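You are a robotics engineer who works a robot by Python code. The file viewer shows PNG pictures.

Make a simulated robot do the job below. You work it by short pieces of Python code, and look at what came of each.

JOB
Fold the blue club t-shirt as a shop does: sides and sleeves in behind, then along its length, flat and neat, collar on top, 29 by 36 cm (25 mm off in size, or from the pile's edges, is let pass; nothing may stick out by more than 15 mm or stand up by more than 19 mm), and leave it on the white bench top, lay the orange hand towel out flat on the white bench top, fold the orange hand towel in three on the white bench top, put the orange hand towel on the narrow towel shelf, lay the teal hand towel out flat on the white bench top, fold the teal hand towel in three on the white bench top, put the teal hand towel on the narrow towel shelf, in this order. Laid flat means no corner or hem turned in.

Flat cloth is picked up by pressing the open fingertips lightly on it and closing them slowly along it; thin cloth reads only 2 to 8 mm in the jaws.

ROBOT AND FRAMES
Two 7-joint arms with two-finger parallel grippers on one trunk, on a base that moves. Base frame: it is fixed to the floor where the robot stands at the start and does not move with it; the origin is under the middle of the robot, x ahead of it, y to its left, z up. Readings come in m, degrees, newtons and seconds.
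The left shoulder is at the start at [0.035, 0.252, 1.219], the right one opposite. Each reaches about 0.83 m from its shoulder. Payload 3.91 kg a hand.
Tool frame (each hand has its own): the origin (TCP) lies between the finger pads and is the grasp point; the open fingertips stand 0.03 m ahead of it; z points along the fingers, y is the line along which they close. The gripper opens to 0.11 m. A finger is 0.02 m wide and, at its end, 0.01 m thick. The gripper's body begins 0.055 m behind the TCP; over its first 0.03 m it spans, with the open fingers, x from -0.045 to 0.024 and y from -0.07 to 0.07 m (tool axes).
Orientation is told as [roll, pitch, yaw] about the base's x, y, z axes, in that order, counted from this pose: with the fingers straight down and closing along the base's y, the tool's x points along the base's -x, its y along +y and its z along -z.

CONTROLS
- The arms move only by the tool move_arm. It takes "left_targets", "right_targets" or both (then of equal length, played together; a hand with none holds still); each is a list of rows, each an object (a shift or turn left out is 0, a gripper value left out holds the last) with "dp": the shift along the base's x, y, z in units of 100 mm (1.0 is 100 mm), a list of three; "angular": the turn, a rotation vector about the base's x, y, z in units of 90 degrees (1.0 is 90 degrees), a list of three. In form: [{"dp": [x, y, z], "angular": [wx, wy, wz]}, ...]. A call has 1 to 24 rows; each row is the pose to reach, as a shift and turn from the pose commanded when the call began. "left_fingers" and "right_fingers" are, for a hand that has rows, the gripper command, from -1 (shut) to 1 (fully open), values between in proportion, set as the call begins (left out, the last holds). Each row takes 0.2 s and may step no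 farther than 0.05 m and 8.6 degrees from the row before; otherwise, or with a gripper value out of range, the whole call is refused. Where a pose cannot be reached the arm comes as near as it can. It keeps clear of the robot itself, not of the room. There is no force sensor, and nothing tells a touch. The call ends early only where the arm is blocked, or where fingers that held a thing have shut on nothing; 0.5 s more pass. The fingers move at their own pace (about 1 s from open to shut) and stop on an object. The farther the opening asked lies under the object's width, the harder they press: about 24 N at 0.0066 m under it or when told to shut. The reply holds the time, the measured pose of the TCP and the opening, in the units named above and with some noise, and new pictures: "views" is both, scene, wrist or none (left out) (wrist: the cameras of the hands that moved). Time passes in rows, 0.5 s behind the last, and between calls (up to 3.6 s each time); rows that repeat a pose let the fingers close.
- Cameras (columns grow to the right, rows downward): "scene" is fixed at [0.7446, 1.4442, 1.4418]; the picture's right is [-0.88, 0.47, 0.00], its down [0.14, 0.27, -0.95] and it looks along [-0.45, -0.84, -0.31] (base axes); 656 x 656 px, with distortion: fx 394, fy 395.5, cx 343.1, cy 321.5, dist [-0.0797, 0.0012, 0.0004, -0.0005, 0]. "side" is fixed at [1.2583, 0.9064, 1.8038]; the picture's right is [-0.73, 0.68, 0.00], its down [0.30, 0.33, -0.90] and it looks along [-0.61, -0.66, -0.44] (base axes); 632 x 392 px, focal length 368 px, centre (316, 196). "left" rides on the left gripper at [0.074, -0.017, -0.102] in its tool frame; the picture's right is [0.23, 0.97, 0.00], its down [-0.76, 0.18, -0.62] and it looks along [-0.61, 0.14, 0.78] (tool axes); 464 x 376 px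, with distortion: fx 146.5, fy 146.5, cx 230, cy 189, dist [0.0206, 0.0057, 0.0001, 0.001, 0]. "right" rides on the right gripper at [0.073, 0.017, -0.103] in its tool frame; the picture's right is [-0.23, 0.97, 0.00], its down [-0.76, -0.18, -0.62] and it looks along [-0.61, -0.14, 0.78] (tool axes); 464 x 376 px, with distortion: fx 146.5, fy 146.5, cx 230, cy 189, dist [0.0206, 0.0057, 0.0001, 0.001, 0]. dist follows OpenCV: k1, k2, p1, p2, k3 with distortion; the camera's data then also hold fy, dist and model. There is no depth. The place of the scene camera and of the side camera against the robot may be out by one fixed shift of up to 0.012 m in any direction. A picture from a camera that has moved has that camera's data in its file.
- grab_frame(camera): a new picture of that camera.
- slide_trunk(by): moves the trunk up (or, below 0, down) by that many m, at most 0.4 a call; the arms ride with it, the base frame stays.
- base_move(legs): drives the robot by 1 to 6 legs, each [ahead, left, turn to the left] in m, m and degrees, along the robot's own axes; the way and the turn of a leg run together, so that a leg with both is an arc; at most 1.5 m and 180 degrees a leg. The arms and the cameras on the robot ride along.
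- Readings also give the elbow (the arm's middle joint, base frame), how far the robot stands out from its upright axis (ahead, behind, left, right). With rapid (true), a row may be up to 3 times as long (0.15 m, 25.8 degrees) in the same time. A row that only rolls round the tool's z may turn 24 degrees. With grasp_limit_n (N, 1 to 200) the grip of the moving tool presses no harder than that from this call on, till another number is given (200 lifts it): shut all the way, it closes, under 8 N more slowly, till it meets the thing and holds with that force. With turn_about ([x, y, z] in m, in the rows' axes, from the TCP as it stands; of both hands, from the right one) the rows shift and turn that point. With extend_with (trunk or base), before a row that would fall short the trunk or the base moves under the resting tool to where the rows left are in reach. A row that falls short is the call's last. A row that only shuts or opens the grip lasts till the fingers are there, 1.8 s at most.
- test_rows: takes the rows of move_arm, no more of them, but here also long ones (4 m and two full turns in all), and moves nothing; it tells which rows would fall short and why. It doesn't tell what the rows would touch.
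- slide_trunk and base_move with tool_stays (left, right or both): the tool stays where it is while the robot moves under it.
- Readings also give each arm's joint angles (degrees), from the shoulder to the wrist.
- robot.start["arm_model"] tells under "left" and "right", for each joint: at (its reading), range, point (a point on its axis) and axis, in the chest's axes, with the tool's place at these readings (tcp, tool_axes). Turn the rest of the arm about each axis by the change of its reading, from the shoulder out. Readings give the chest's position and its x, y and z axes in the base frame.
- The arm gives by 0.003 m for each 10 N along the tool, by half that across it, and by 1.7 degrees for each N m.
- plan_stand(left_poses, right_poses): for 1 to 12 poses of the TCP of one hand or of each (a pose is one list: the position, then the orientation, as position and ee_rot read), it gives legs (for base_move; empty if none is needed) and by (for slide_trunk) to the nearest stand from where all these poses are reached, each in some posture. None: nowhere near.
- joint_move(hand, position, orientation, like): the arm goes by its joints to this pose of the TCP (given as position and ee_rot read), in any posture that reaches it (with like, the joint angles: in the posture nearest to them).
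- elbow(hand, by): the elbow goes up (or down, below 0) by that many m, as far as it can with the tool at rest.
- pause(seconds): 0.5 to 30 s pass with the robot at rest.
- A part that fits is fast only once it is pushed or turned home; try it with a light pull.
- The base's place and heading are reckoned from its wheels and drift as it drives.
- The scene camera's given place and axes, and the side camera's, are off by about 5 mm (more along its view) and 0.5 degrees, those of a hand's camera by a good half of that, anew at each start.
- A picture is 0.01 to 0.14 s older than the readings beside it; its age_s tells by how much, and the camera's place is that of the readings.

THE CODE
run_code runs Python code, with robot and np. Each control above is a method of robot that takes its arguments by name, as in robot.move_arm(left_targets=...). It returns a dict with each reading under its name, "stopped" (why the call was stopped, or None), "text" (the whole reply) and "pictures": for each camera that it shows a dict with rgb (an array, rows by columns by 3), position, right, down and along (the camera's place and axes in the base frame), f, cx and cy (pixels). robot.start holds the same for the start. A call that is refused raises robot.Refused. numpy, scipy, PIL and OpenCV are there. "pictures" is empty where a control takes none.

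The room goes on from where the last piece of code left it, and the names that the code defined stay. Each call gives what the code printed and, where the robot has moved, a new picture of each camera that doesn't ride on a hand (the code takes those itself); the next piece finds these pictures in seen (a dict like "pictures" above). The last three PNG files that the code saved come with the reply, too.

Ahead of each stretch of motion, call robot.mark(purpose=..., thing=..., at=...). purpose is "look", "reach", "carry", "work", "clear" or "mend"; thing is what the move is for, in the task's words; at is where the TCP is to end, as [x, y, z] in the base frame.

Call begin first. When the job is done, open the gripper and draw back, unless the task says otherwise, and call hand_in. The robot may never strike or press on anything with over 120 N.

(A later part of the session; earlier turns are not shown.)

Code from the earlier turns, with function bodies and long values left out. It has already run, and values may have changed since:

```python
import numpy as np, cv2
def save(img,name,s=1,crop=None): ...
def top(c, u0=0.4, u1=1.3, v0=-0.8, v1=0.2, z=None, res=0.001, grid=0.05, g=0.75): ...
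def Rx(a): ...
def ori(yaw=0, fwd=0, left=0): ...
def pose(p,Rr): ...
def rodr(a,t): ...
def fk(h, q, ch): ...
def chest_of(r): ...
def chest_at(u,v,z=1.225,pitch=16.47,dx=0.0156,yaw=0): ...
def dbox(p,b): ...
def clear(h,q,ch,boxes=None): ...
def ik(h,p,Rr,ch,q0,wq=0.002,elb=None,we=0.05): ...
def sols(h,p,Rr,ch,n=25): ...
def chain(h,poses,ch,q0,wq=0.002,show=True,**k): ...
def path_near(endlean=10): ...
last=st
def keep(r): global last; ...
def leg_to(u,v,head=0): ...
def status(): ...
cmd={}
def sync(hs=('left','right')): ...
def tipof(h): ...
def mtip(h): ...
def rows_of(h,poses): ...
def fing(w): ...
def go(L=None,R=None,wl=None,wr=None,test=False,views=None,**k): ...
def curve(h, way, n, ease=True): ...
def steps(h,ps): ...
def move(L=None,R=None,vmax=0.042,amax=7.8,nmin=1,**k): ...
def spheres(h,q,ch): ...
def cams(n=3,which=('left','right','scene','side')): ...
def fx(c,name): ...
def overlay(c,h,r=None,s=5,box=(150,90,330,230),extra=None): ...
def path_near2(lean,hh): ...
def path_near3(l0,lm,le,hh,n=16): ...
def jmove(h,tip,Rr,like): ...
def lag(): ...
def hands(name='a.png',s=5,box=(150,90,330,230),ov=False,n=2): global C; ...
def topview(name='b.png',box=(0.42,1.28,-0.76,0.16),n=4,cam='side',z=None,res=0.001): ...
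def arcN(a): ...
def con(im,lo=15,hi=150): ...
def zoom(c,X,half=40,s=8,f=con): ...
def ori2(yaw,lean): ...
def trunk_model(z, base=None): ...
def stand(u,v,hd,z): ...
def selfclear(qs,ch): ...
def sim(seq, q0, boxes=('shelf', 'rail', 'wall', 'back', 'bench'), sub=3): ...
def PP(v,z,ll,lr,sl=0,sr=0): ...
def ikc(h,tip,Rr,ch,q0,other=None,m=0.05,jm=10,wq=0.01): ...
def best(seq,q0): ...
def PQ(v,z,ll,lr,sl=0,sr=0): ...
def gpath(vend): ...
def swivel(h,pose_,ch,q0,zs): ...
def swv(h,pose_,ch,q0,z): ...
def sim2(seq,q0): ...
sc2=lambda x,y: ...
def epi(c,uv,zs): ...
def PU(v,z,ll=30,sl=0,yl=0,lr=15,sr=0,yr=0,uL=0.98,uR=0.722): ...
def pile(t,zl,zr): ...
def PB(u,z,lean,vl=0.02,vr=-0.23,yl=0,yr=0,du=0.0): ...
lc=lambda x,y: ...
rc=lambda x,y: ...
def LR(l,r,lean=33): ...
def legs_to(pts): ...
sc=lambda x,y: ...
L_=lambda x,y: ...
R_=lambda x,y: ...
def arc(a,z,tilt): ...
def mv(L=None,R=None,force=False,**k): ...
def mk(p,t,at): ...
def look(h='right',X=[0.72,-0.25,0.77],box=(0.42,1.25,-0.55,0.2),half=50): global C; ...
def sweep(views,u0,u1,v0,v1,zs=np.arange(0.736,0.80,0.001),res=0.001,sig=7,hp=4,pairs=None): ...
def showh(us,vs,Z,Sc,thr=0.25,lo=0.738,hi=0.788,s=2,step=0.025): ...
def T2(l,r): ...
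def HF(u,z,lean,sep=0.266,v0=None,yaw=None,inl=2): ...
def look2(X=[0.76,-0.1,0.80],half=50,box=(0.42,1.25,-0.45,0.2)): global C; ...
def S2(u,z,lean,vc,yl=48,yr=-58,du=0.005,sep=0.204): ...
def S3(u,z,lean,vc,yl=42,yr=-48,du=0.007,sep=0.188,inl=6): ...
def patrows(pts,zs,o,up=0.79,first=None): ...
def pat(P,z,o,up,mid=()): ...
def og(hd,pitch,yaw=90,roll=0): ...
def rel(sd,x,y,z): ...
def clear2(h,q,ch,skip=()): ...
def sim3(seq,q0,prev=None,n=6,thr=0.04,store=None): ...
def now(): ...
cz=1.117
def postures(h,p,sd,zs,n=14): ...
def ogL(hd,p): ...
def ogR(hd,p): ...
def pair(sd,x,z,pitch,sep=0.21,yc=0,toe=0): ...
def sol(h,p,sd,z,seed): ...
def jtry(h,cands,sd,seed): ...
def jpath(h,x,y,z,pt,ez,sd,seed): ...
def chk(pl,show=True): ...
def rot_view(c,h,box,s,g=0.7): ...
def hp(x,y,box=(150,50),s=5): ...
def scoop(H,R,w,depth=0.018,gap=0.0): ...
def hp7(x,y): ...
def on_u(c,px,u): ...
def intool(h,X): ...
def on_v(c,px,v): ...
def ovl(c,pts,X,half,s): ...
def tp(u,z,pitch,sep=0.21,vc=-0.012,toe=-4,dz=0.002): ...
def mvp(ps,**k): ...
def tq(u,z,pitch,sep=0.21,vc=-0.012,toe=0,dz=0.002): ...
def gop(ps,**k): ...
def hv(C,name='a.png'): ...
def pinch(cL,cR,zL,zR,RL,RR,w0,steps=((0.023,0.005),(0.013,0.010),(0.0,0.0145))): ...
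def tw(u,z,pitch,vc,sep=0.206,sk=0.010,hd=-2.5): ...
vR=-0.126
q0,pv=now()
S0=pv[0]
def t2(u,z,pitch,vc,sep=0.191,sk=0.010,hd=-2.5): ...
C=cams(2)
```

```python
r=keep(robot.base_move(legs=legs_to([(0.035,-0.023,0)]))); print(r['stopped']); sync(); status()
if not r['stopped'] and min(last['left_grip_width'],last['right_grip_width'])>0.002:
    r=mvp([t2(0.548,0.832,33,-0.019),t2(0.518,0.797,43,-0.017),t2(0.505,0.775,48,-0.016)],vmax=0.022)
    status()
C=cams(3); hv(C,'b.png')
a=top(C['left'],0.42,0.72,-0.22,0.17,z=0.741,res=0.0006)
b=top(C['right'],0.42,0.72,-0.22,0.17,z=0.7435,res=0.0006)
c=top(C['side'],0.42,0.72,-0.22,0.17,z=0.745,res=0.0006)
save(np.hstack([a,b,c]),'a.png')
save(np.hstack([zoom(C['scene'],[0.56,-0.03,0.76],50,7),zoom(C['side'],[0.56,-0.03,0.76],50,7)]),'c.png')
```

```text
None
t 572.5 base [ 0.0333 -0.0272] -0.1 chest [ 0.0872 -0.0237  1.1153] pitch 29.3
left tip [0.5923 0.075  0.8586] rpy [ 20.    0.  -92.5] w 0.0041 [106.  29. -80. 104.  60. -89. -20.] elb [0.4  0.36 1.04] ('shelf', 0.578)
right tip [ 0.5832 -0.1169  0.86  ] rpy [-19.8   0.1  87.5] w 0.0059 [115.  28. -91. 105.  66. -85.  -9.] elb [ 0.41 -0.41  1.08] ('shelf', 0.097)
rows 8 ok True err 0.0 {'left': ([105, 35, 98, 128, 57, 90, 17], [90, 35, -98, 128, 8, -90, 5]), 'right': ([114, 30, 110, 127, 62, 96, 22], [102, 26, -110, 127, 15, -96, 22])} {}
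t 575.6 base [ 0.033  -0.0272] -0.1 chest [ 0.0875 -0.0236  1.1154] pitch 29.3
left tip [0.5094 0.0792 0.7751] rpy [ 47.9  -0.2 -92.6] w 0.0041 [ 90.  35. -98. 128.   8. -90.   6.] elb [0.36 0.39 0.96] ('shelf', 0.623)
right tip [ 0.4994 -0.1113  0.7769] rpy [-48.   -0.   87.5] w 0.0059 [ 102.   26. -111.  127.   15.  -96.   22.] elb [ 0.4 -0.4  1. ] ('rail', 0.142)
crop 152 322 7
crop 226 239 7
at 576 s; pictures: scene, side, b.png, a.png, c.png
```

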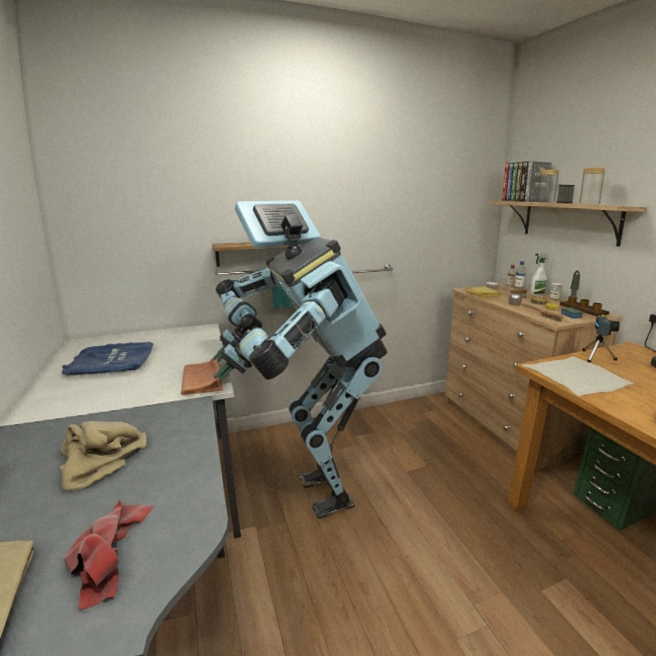

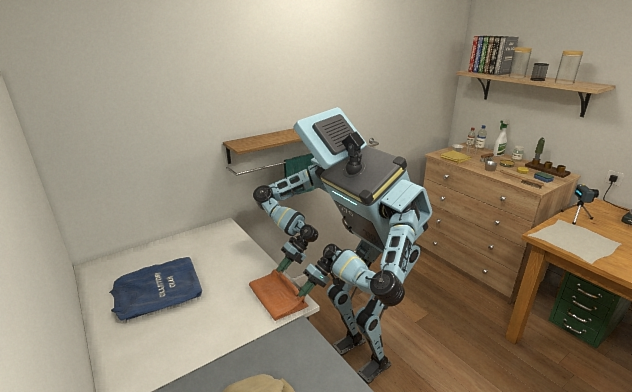

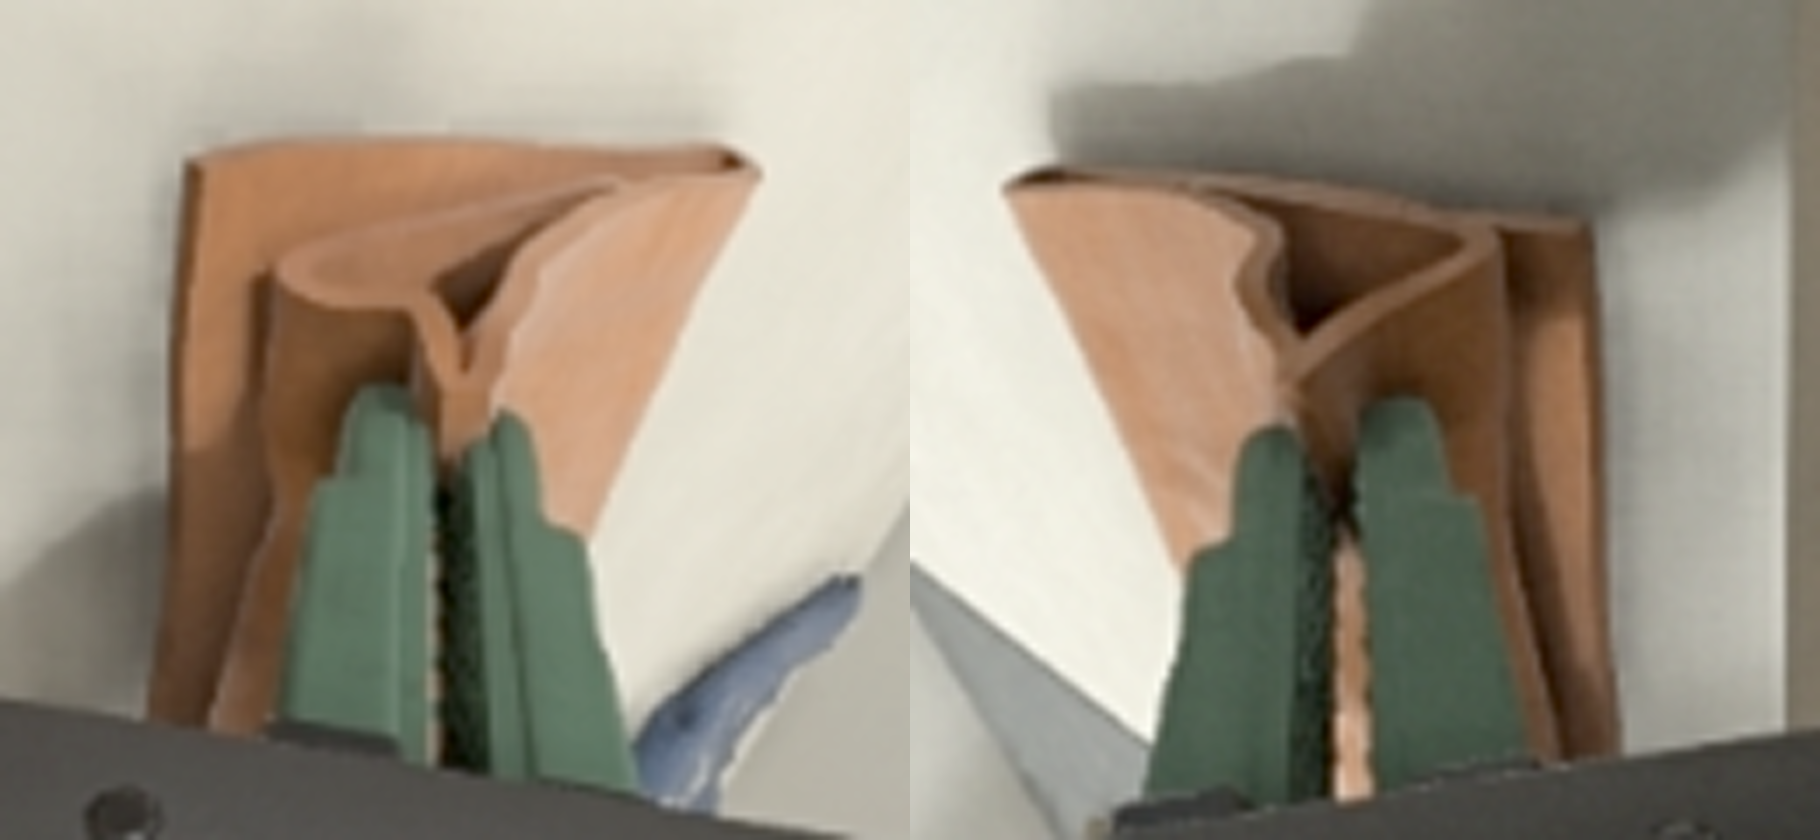

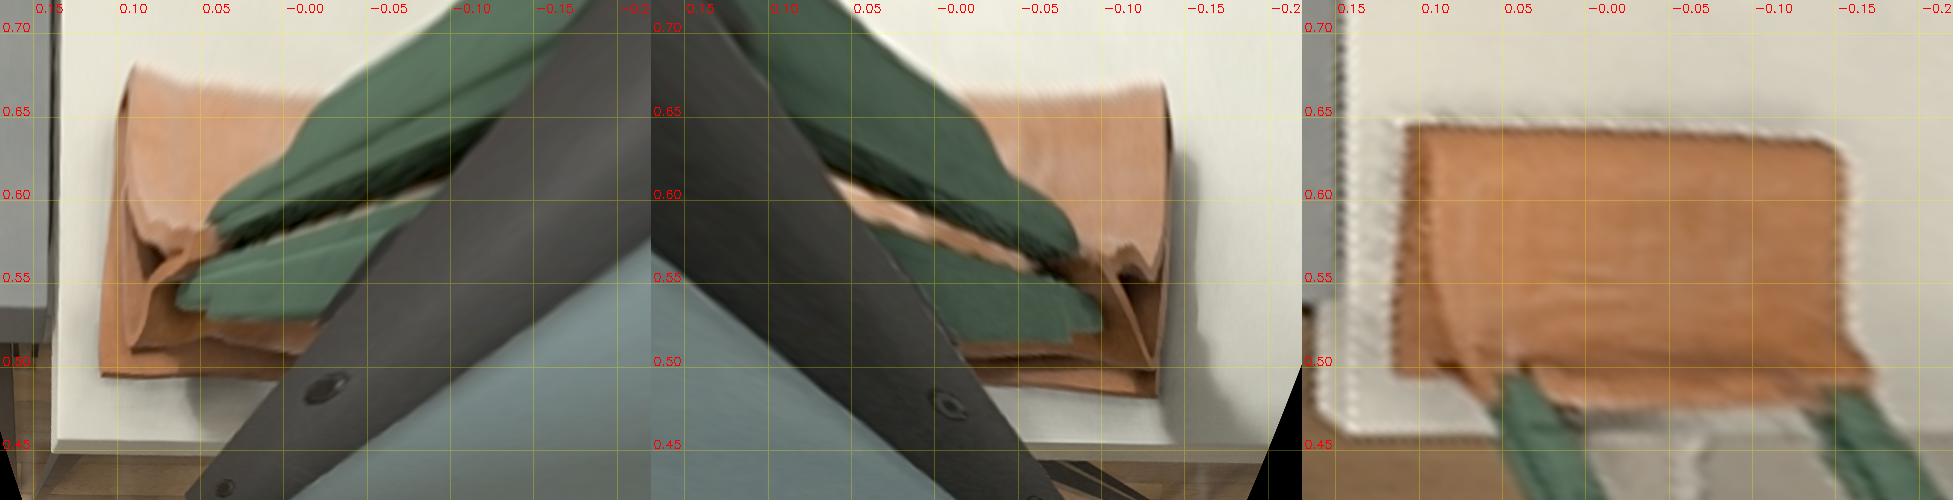

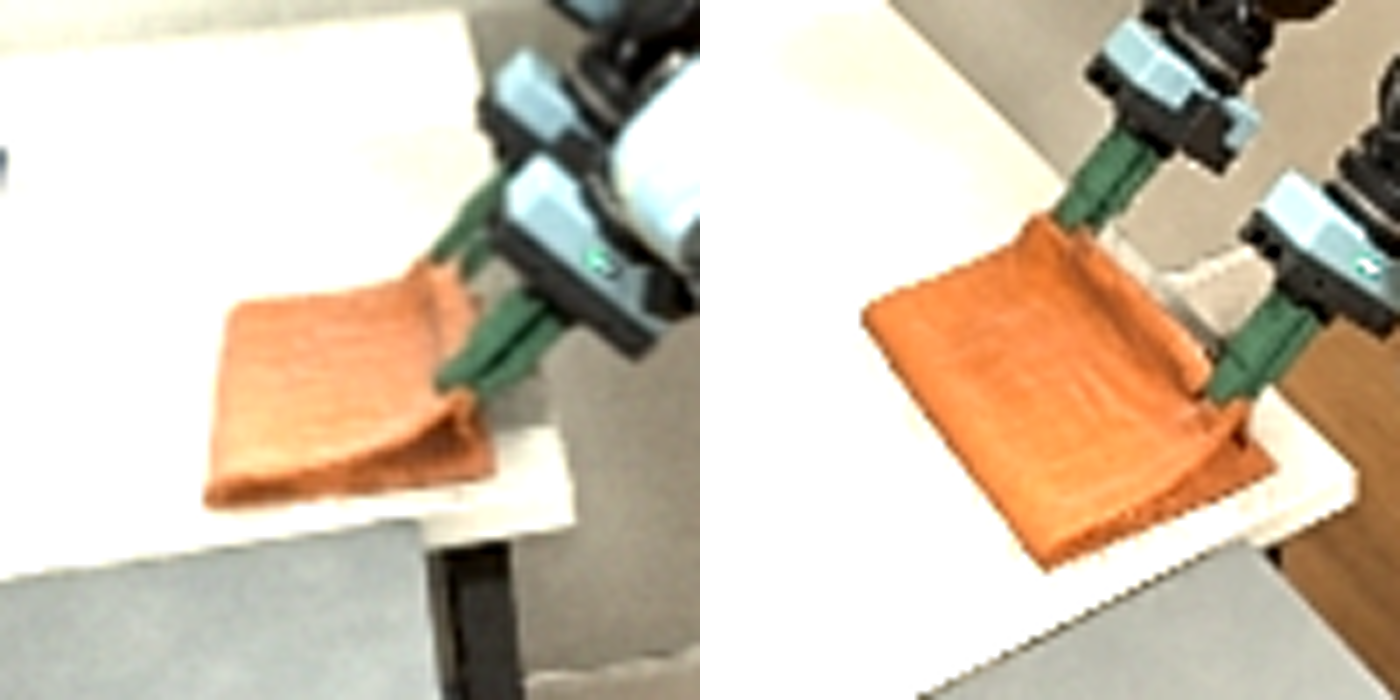

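```python
r=mvp([t2(0.499,0.764,53,-0.0145,sep=0.194,sk=0.011)],vmax=0.007)
mk('clear','orange hand towel',[0.445,-0.015,0.81])
r=gop([t2(0.499,0.765,53,-0.0145,sep=0.194,sk=0.011)],wl=0.018,wr=0.018)
r=mvp([t2(0.483,0.768,53,-0.0145,sep=0.194),t2(0.468,0.785,50,-0.0145,sep=0.194)],vmax=0.012)
status()
C=cams(3); hv(C,'b.png')
a=top(C['left'],0.42,0.72,-0.22,0.17,z=0.745,res=0.0006)
b=top(C['right'],0.42,0.72,-0.22,0.17,z=0.7475,res=0.0006)
c=top(C['side'],0.42,0.72,-0.22,0.17,z=0.747,res=0.0006)
save(np.hstack([a,b,c]),'a.png')
save(np.hstack([zoom(C['scene'],[0.56,-0.03,0.76],50,7),zoom(C['side'],[0.56,-0.03,0.76],50,7)]),'c.png')
```

```text
rows 3 ok True err 0.0 {'left': ([90, 35, 102, 128, 5, 91, 8], [88, 35, -102, 128, -2, -91, 8]), 'right': ([101, 25, 115, 127, 13, 99, 25], [100, 24, -115, 126, 7, -99, 25])} {}
rows 1 ok True err 0.0 {'left': ([88, 35, 102, 128, 2, 91, 8], [88, 35, -102, 128, -2, -91, 8]), 'right': ([100, 24, 115, 126, 7, 99, 25], [100, 24, -115, 126, 7, -99, 25])} {}
rows 4 ok True err 0.0 {'left': ([88, 35, 102, 135, 3, 97, 8], [88, 35, -100, 135, 2, -97, 7]), 'right': ([100, 24, 115, 133, 11, 104, 25], [100, 24, -112, 133, 11, -104, 25])} {}
t 578.9 base [ 0.033  -0.0272] -0.1 chest [ 0.0876 -0.0237  1.1152] pitch 29.4
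left tip [0.4728 0.0826 0.7844] rpy [ 49.8   0.  -92.6] w 0.0181 [  88.   35. -101.  135.    3.  -97.    8.] elb [0.35 0.39 0.95] ('shelf', 0.624)
right tip [ 0.4631 -0.1119  0.7865] rpy [-50.2   0.1  87.7] w 0.0181 [ 100.   24. -113.  133.   11. -104.   25.] elb [ 0.4  -0.39  0.99] ('rail', 0.15)
crop 152 322 7
crop 226 239 7
at 579 s; pictures: scene, side, b.png, a.png, c.png
```

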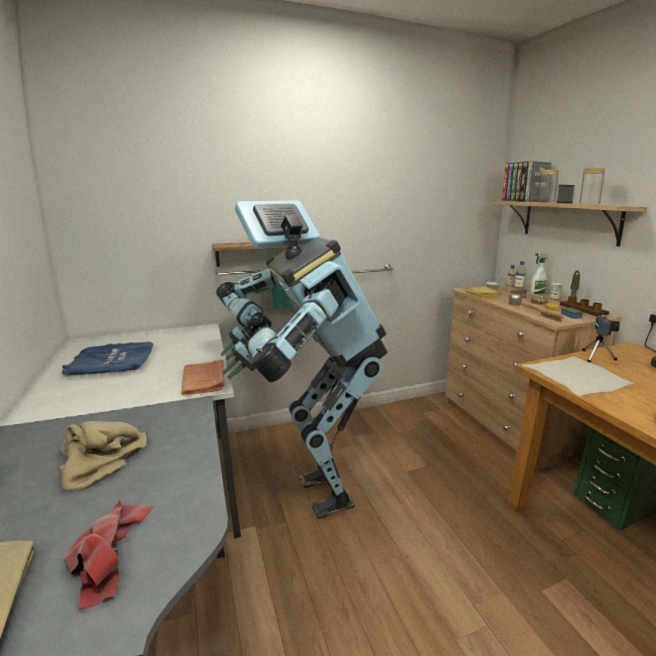

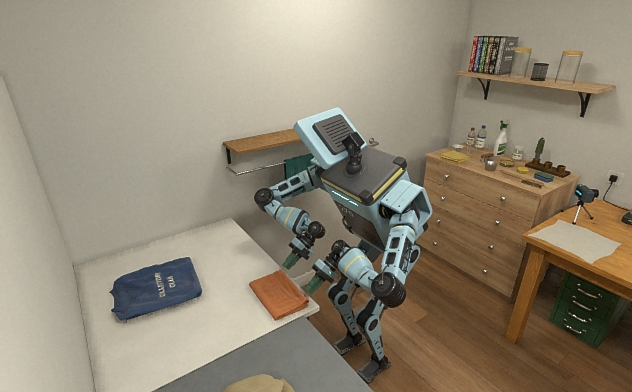

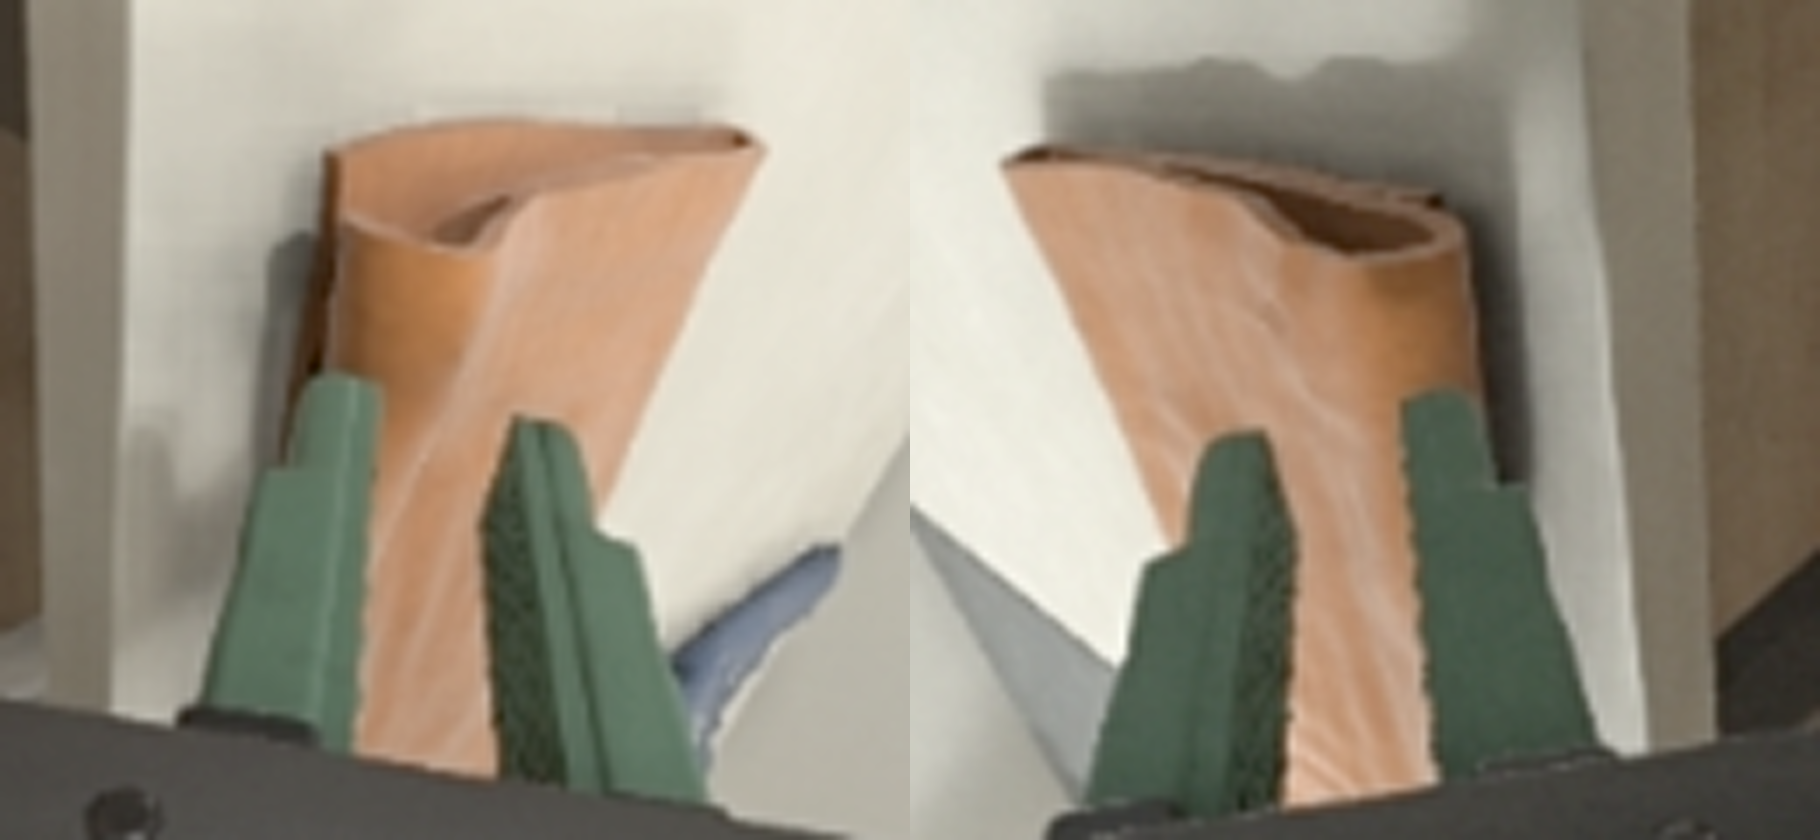

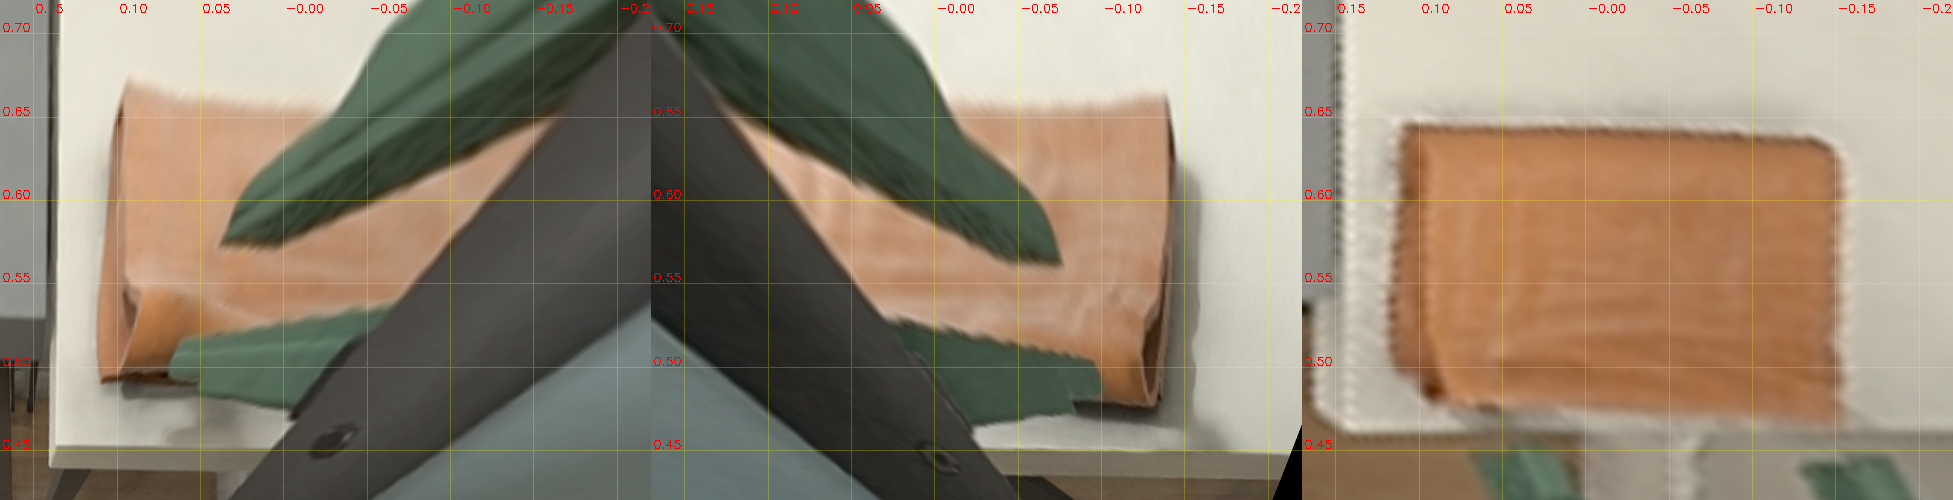

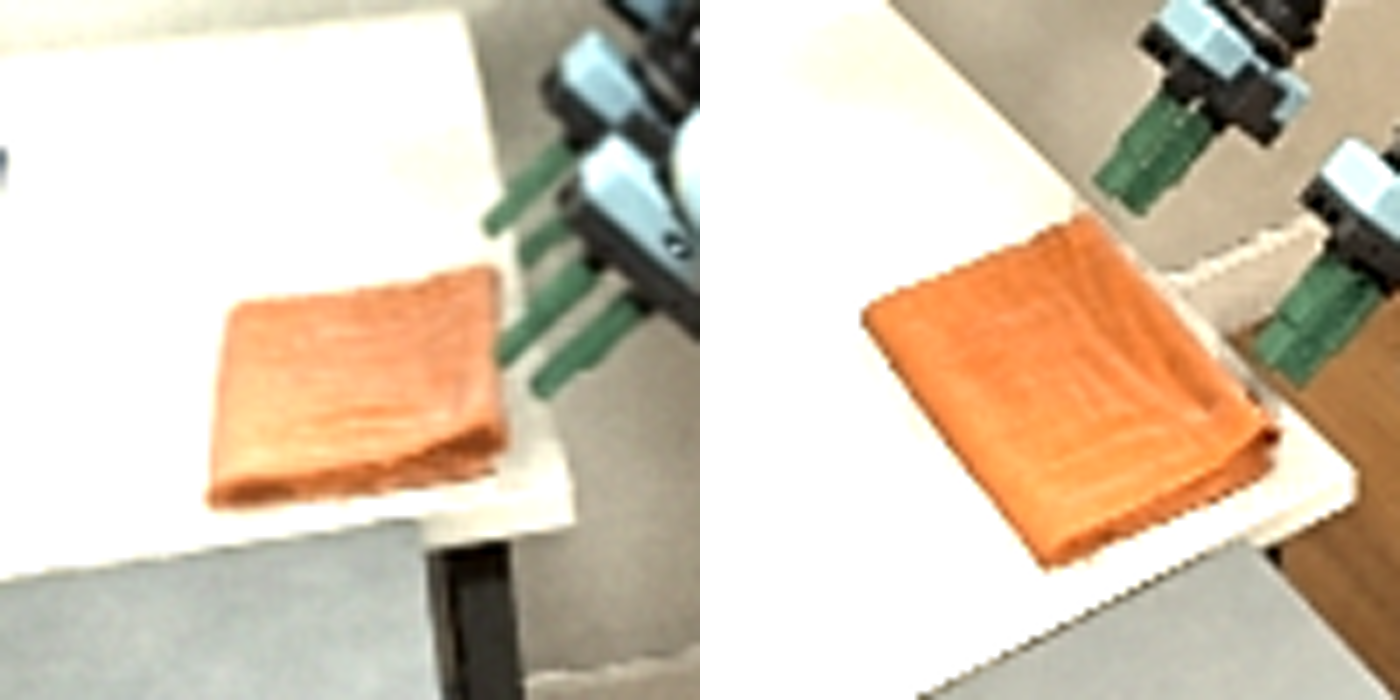

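```python
mk('work','orange hand towel',[0.49,-0.015,0.78])
def t3(u,z,pitch,vc=-0.0145,sep=0.2,sk=0.012): 
    a,b=tw(u,z,pitch,vc,sep,sk); b[0][2]+=0.0008; return a,b
r=mvp([t3(0.495,0.79,43),t3(0.510,0.78,40),t3(0.510,0.7535,40)],vmax=0.012,wl=0,wr=0)
status(); print(lag())
r=mvp([t3(0.512,0.775,39),t3(0.535,0.785,33,sep=0.17)],vmax=0.018)
status()
C=cams(3); hv(C,'b.png')
a=top(C['left'],0.42,0.72,-0.22,0.17,z=0.745,res=0.0006)
b=top(C['right'],0.42,0.72,-0.22,0.17,z=0.7475,res=0.0006)
c=top(C['side'],0.42,0.72,-0.22,0.17,z=0.747,res=0.0006)
save(np.hstack([a,b,c]),'a.png')
save(np.hstack([zoom(C['scene'],[0.56,-0.03,0.76],50,7),zoom(C['side'],[0.56,-0.03,0.76],50,7)]),'c.png')
```

```text
rows 9 ok True err 0.0 {'left': ([92, 36, 99, 135, 21, 96, 7], [90, 36, -95, 124, 18, -86, 2]), 'right': ([104, 28, 111, 133, 26, 103, 24], [101, 28, -108, 123, 23, -90, 18])} {}
t 581.2 base [ 0.033  -0.0273] -0.1 chest [ 0.0872 -0.0237  1.1155] pitch 29.3
left tip [0.5156 0.0851 0.7542] rpy [ 40.2  -0.1 -92.4] w 0.0 [ 90.  36. -96. 124.  17. -86.   2.] elb [0.36 0.4  0.96] ('shelf', 0.627)
right tip [ 0.5041 -0.1139  0.7571] rpy [-40.3   0.1  87.6] w 0.0 [ 101.   28. -108.  123.   23.  -90.   18.] elb [ 0.39 -0.41  1.  ] ('rail', 0.133)
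l cmd [0.516  0.0855 0.7535] meas [0.5156 0.0851 0.7542] w 0.0000 | r cmd [ 0.504  -0.1145  0.7563] meas [ 0.5041 -0.1139  0.7571] w 0.0000
None
rows 4 ok True err 0.0 {'left': ([96, 36, 95, 125, 34, 87, 4], [96, 32, -90, 119, 34, -86, -4]), 'right': ([106, 28, 107, 125, 38, 90, 17], [106, 26, -101, 119, 38, -87, 11])} {}
t 582.4 base [ 0.033  -0.0273] -0.1 chest [ 0.0874 -0.0237  1.1154] pitch 29.3
left tip [0.5407 0.0707 0.7846] rpy [ 33.    0.  -92.4] w 0.0 [ 95.  32. -89. 119.  34. -86.  -4.] elb [0.38 0.38 0.99] ('shelf', 0.596)
right tip [ 0.5298 -0.0991  0.788 ] rpy [-33.   -0.2  87.5] w 0.0 [ 106.   27. -100.  118.   38.  -87.   10.] elb [ 0.4  -0.4   1.03] ('shelf', 0.137)
crop 152 322 7
crop 226 239 7
at 582 s; pictures: scene, side, b.png, a.png, c.png
```

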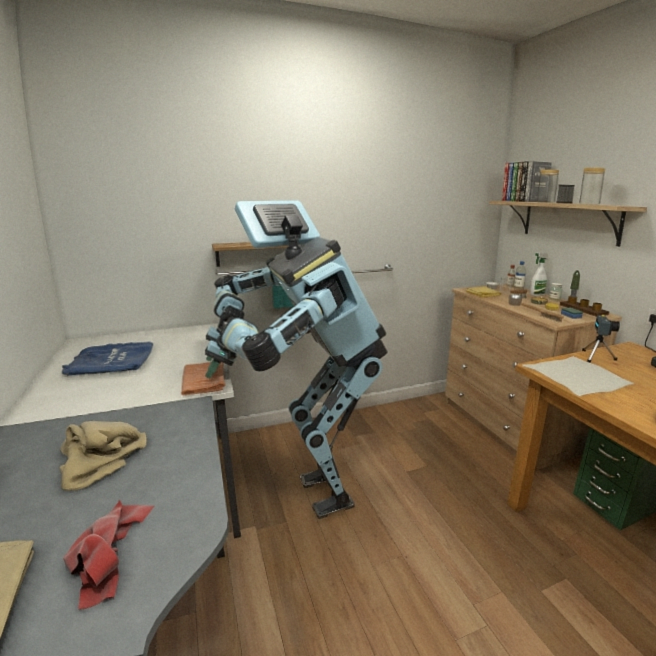

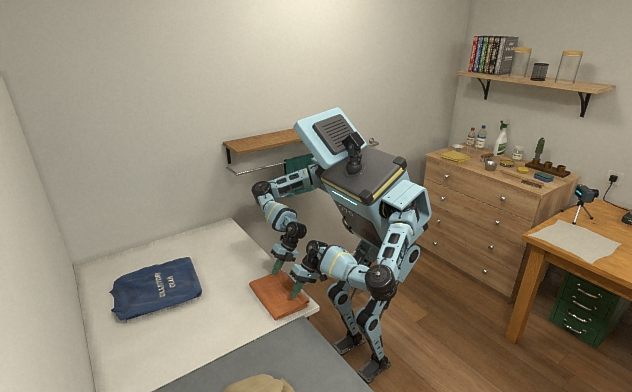

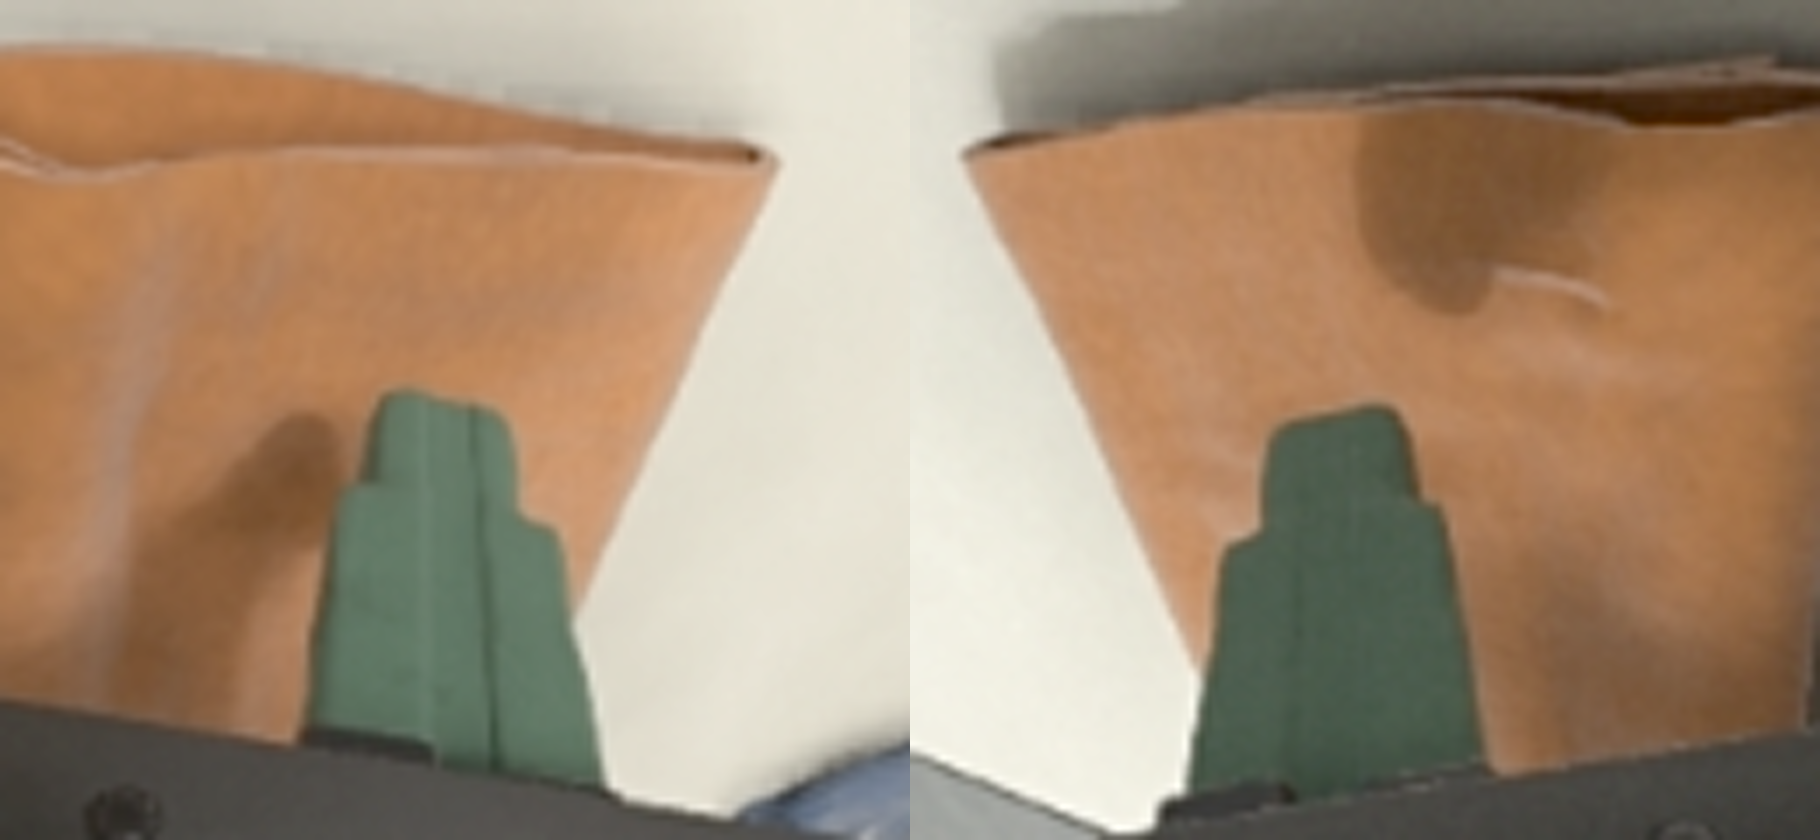

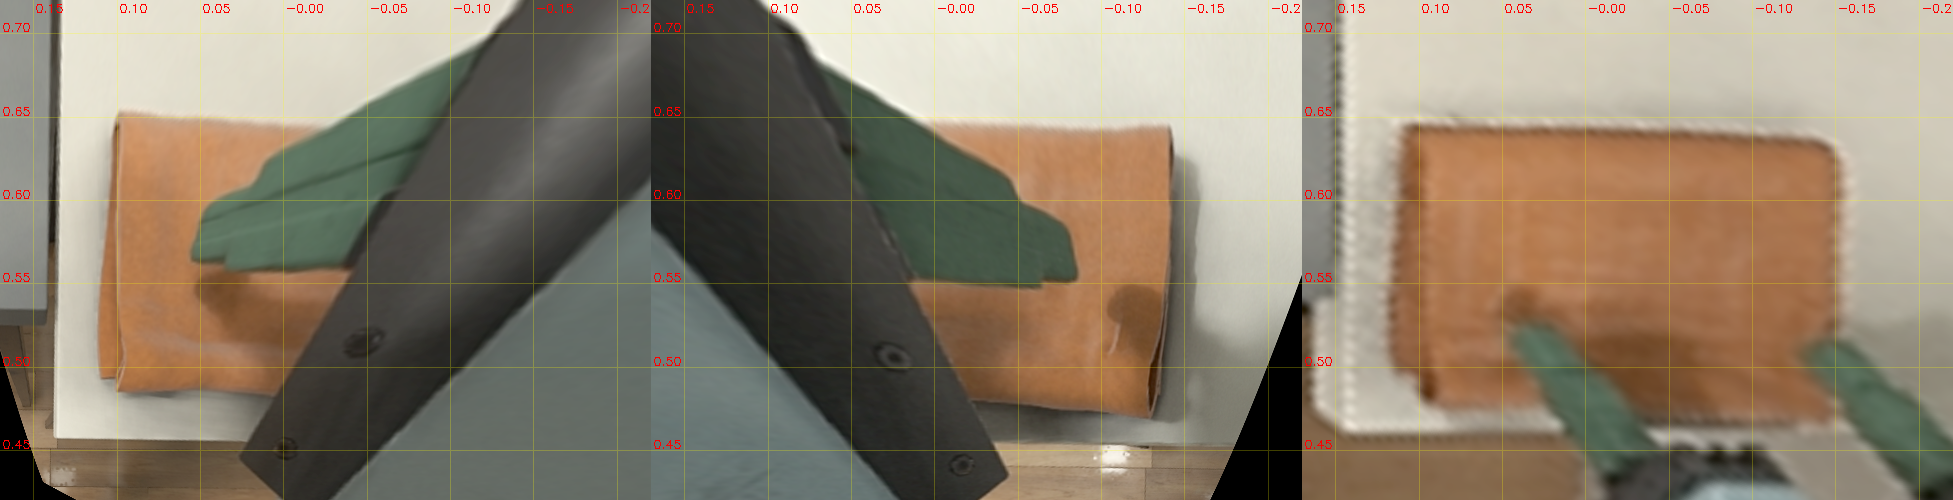

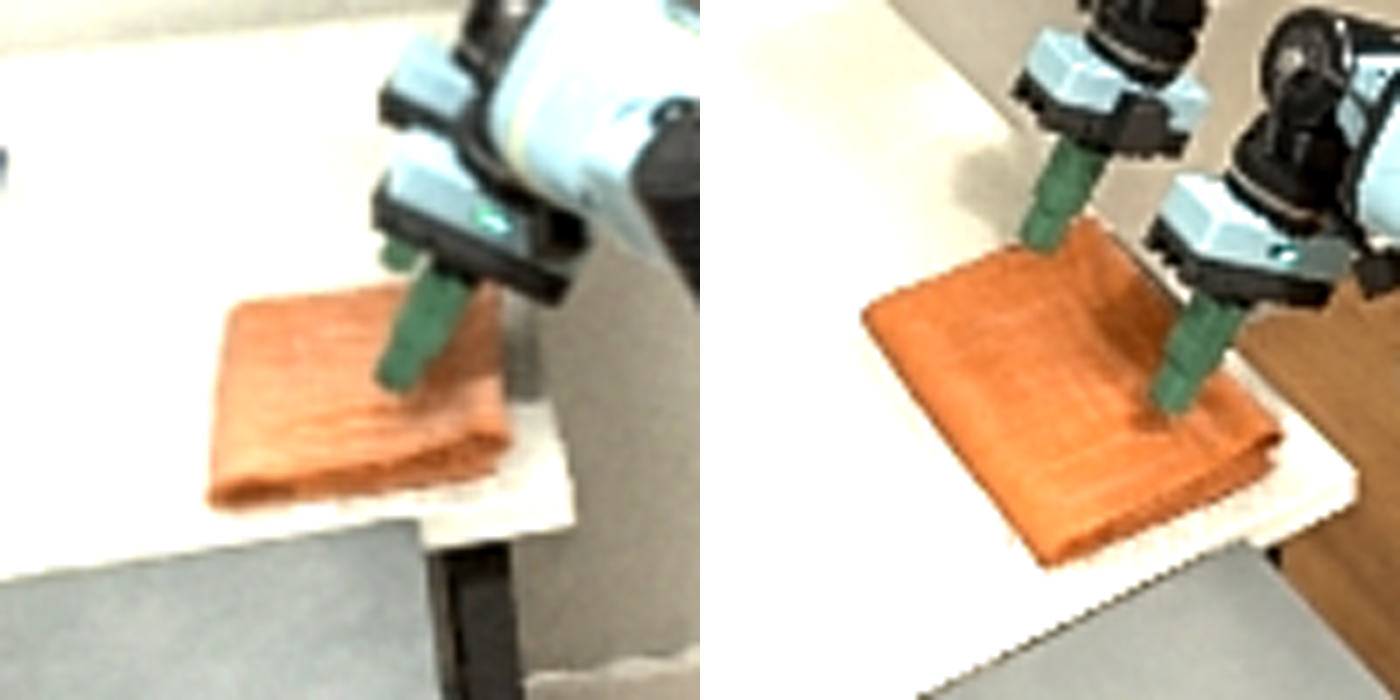

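```python
mk('reach','orange hand towel',[0.48,-0.015,0.778])
def pr(uL,uR,z,pitch=30,sep=0.16,vc=-0.0145,hd=0): return ([uL,vc+sep/2,z],ogL(hd,pitch)),([uR,vc-sep/2,z+0.0027],ogR(hd,pitch))
r=mvp([pr(0.558,0.550,0.772,hd=-2.5),pr(0.560,0.552,0.7515,hd=-2.5)],vmax=0.012); lag()
r=mvp([pr(0.551,0.550,0.7515)],vmax=0.006); lag()
x,y,hd=last['robot x, y, heading']
r=keep(robot.base_move(legs=[[-0.056,0,0]])); print(r['stopped']); 
cz_={h:tipof(h)[2] for h in cmd}; sync(); status()
C=cams(3); hv(C,'b.png')
a=top(C['left'],0.36,0.66,-0.22,0.17,z=0.741,res=0.0006)
b=top(C['right'],0.36,0.66,-0.22,0.17,z=0.7435,res=0.0006)
c=top(C['side'],0.36,0.66,-0.22,0.17,z=0.747,res=0.0006)
save(np.hstack([a,b,c]),'a.png')
save(np.hstack([zoom(C['scene'],[0.48,-0.03,0.75],50,7),zoom(C['side'],[0.48,-0.03,0.75],50,7)]),'c.png')
```

```text
rows 5 ok True err 0.0 {'left': ([96, 32, 90, 117, 37, 85, 8], [94, 30, -90, 111, 35, -81, -7]), 'right': ([106, 26, 101, 116, 42, 86, 9], [103, 25, -101, 110, 40, -81, 6])} {}
l cmd [0.56   0.0655 0.7515] meas [0.5597 0.0655 0.7522] w 0.0000 | r cmd [ 0.552  -0.0945  0.7542] meas [ 0.5523 -0.0942  0.7552] w 0.0000
rows 2 ok True err 0.0 {'left': ([93, 30, 90, 112, 35, 84, 6], [93, 30, -90, 112, 34, -84, -4]), 'right': ([104, 25, 102, 111, 40, 80, 6], [104, 25, -102, 111, 40, -79, 5])} {}
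l cmd [0.551  0.0655 0.7515] meas [0.5512 0.0651 0.7519] w 0.0000 | r cmd [ 0.55   -0.0945  0.7542] meas [ 0.5506 -0.0944  0.755 ] w 0.0000
None
t 588.2 base [-0.0223 -0.0225] 0.1 chest [ 0.0321 -0.0236  1.1149] pitch 29.4
left tip [0.4959 0.0653 0.752 ] rpy [ 30.3  -0.2 -90.3] w 0.0 [ 93.  30. -90. 112.  34. -84.  -4.] elb [0.32 0.37 0.97] ('shelf', 0.596)
right tip [ 0.4952 -0.0946  0.755 ] rpy [-30.3   0.1  89.8] w 0.0 [ 104.   25. -102.  111.   39.  -80.    5.] elb [ 0.35 -0.39  1.02] ('rail', 0.146)
crop 172 322 7
crop 242 233 7
at 588 s; pictures: scene, side, b.png, a.png, c.png
```

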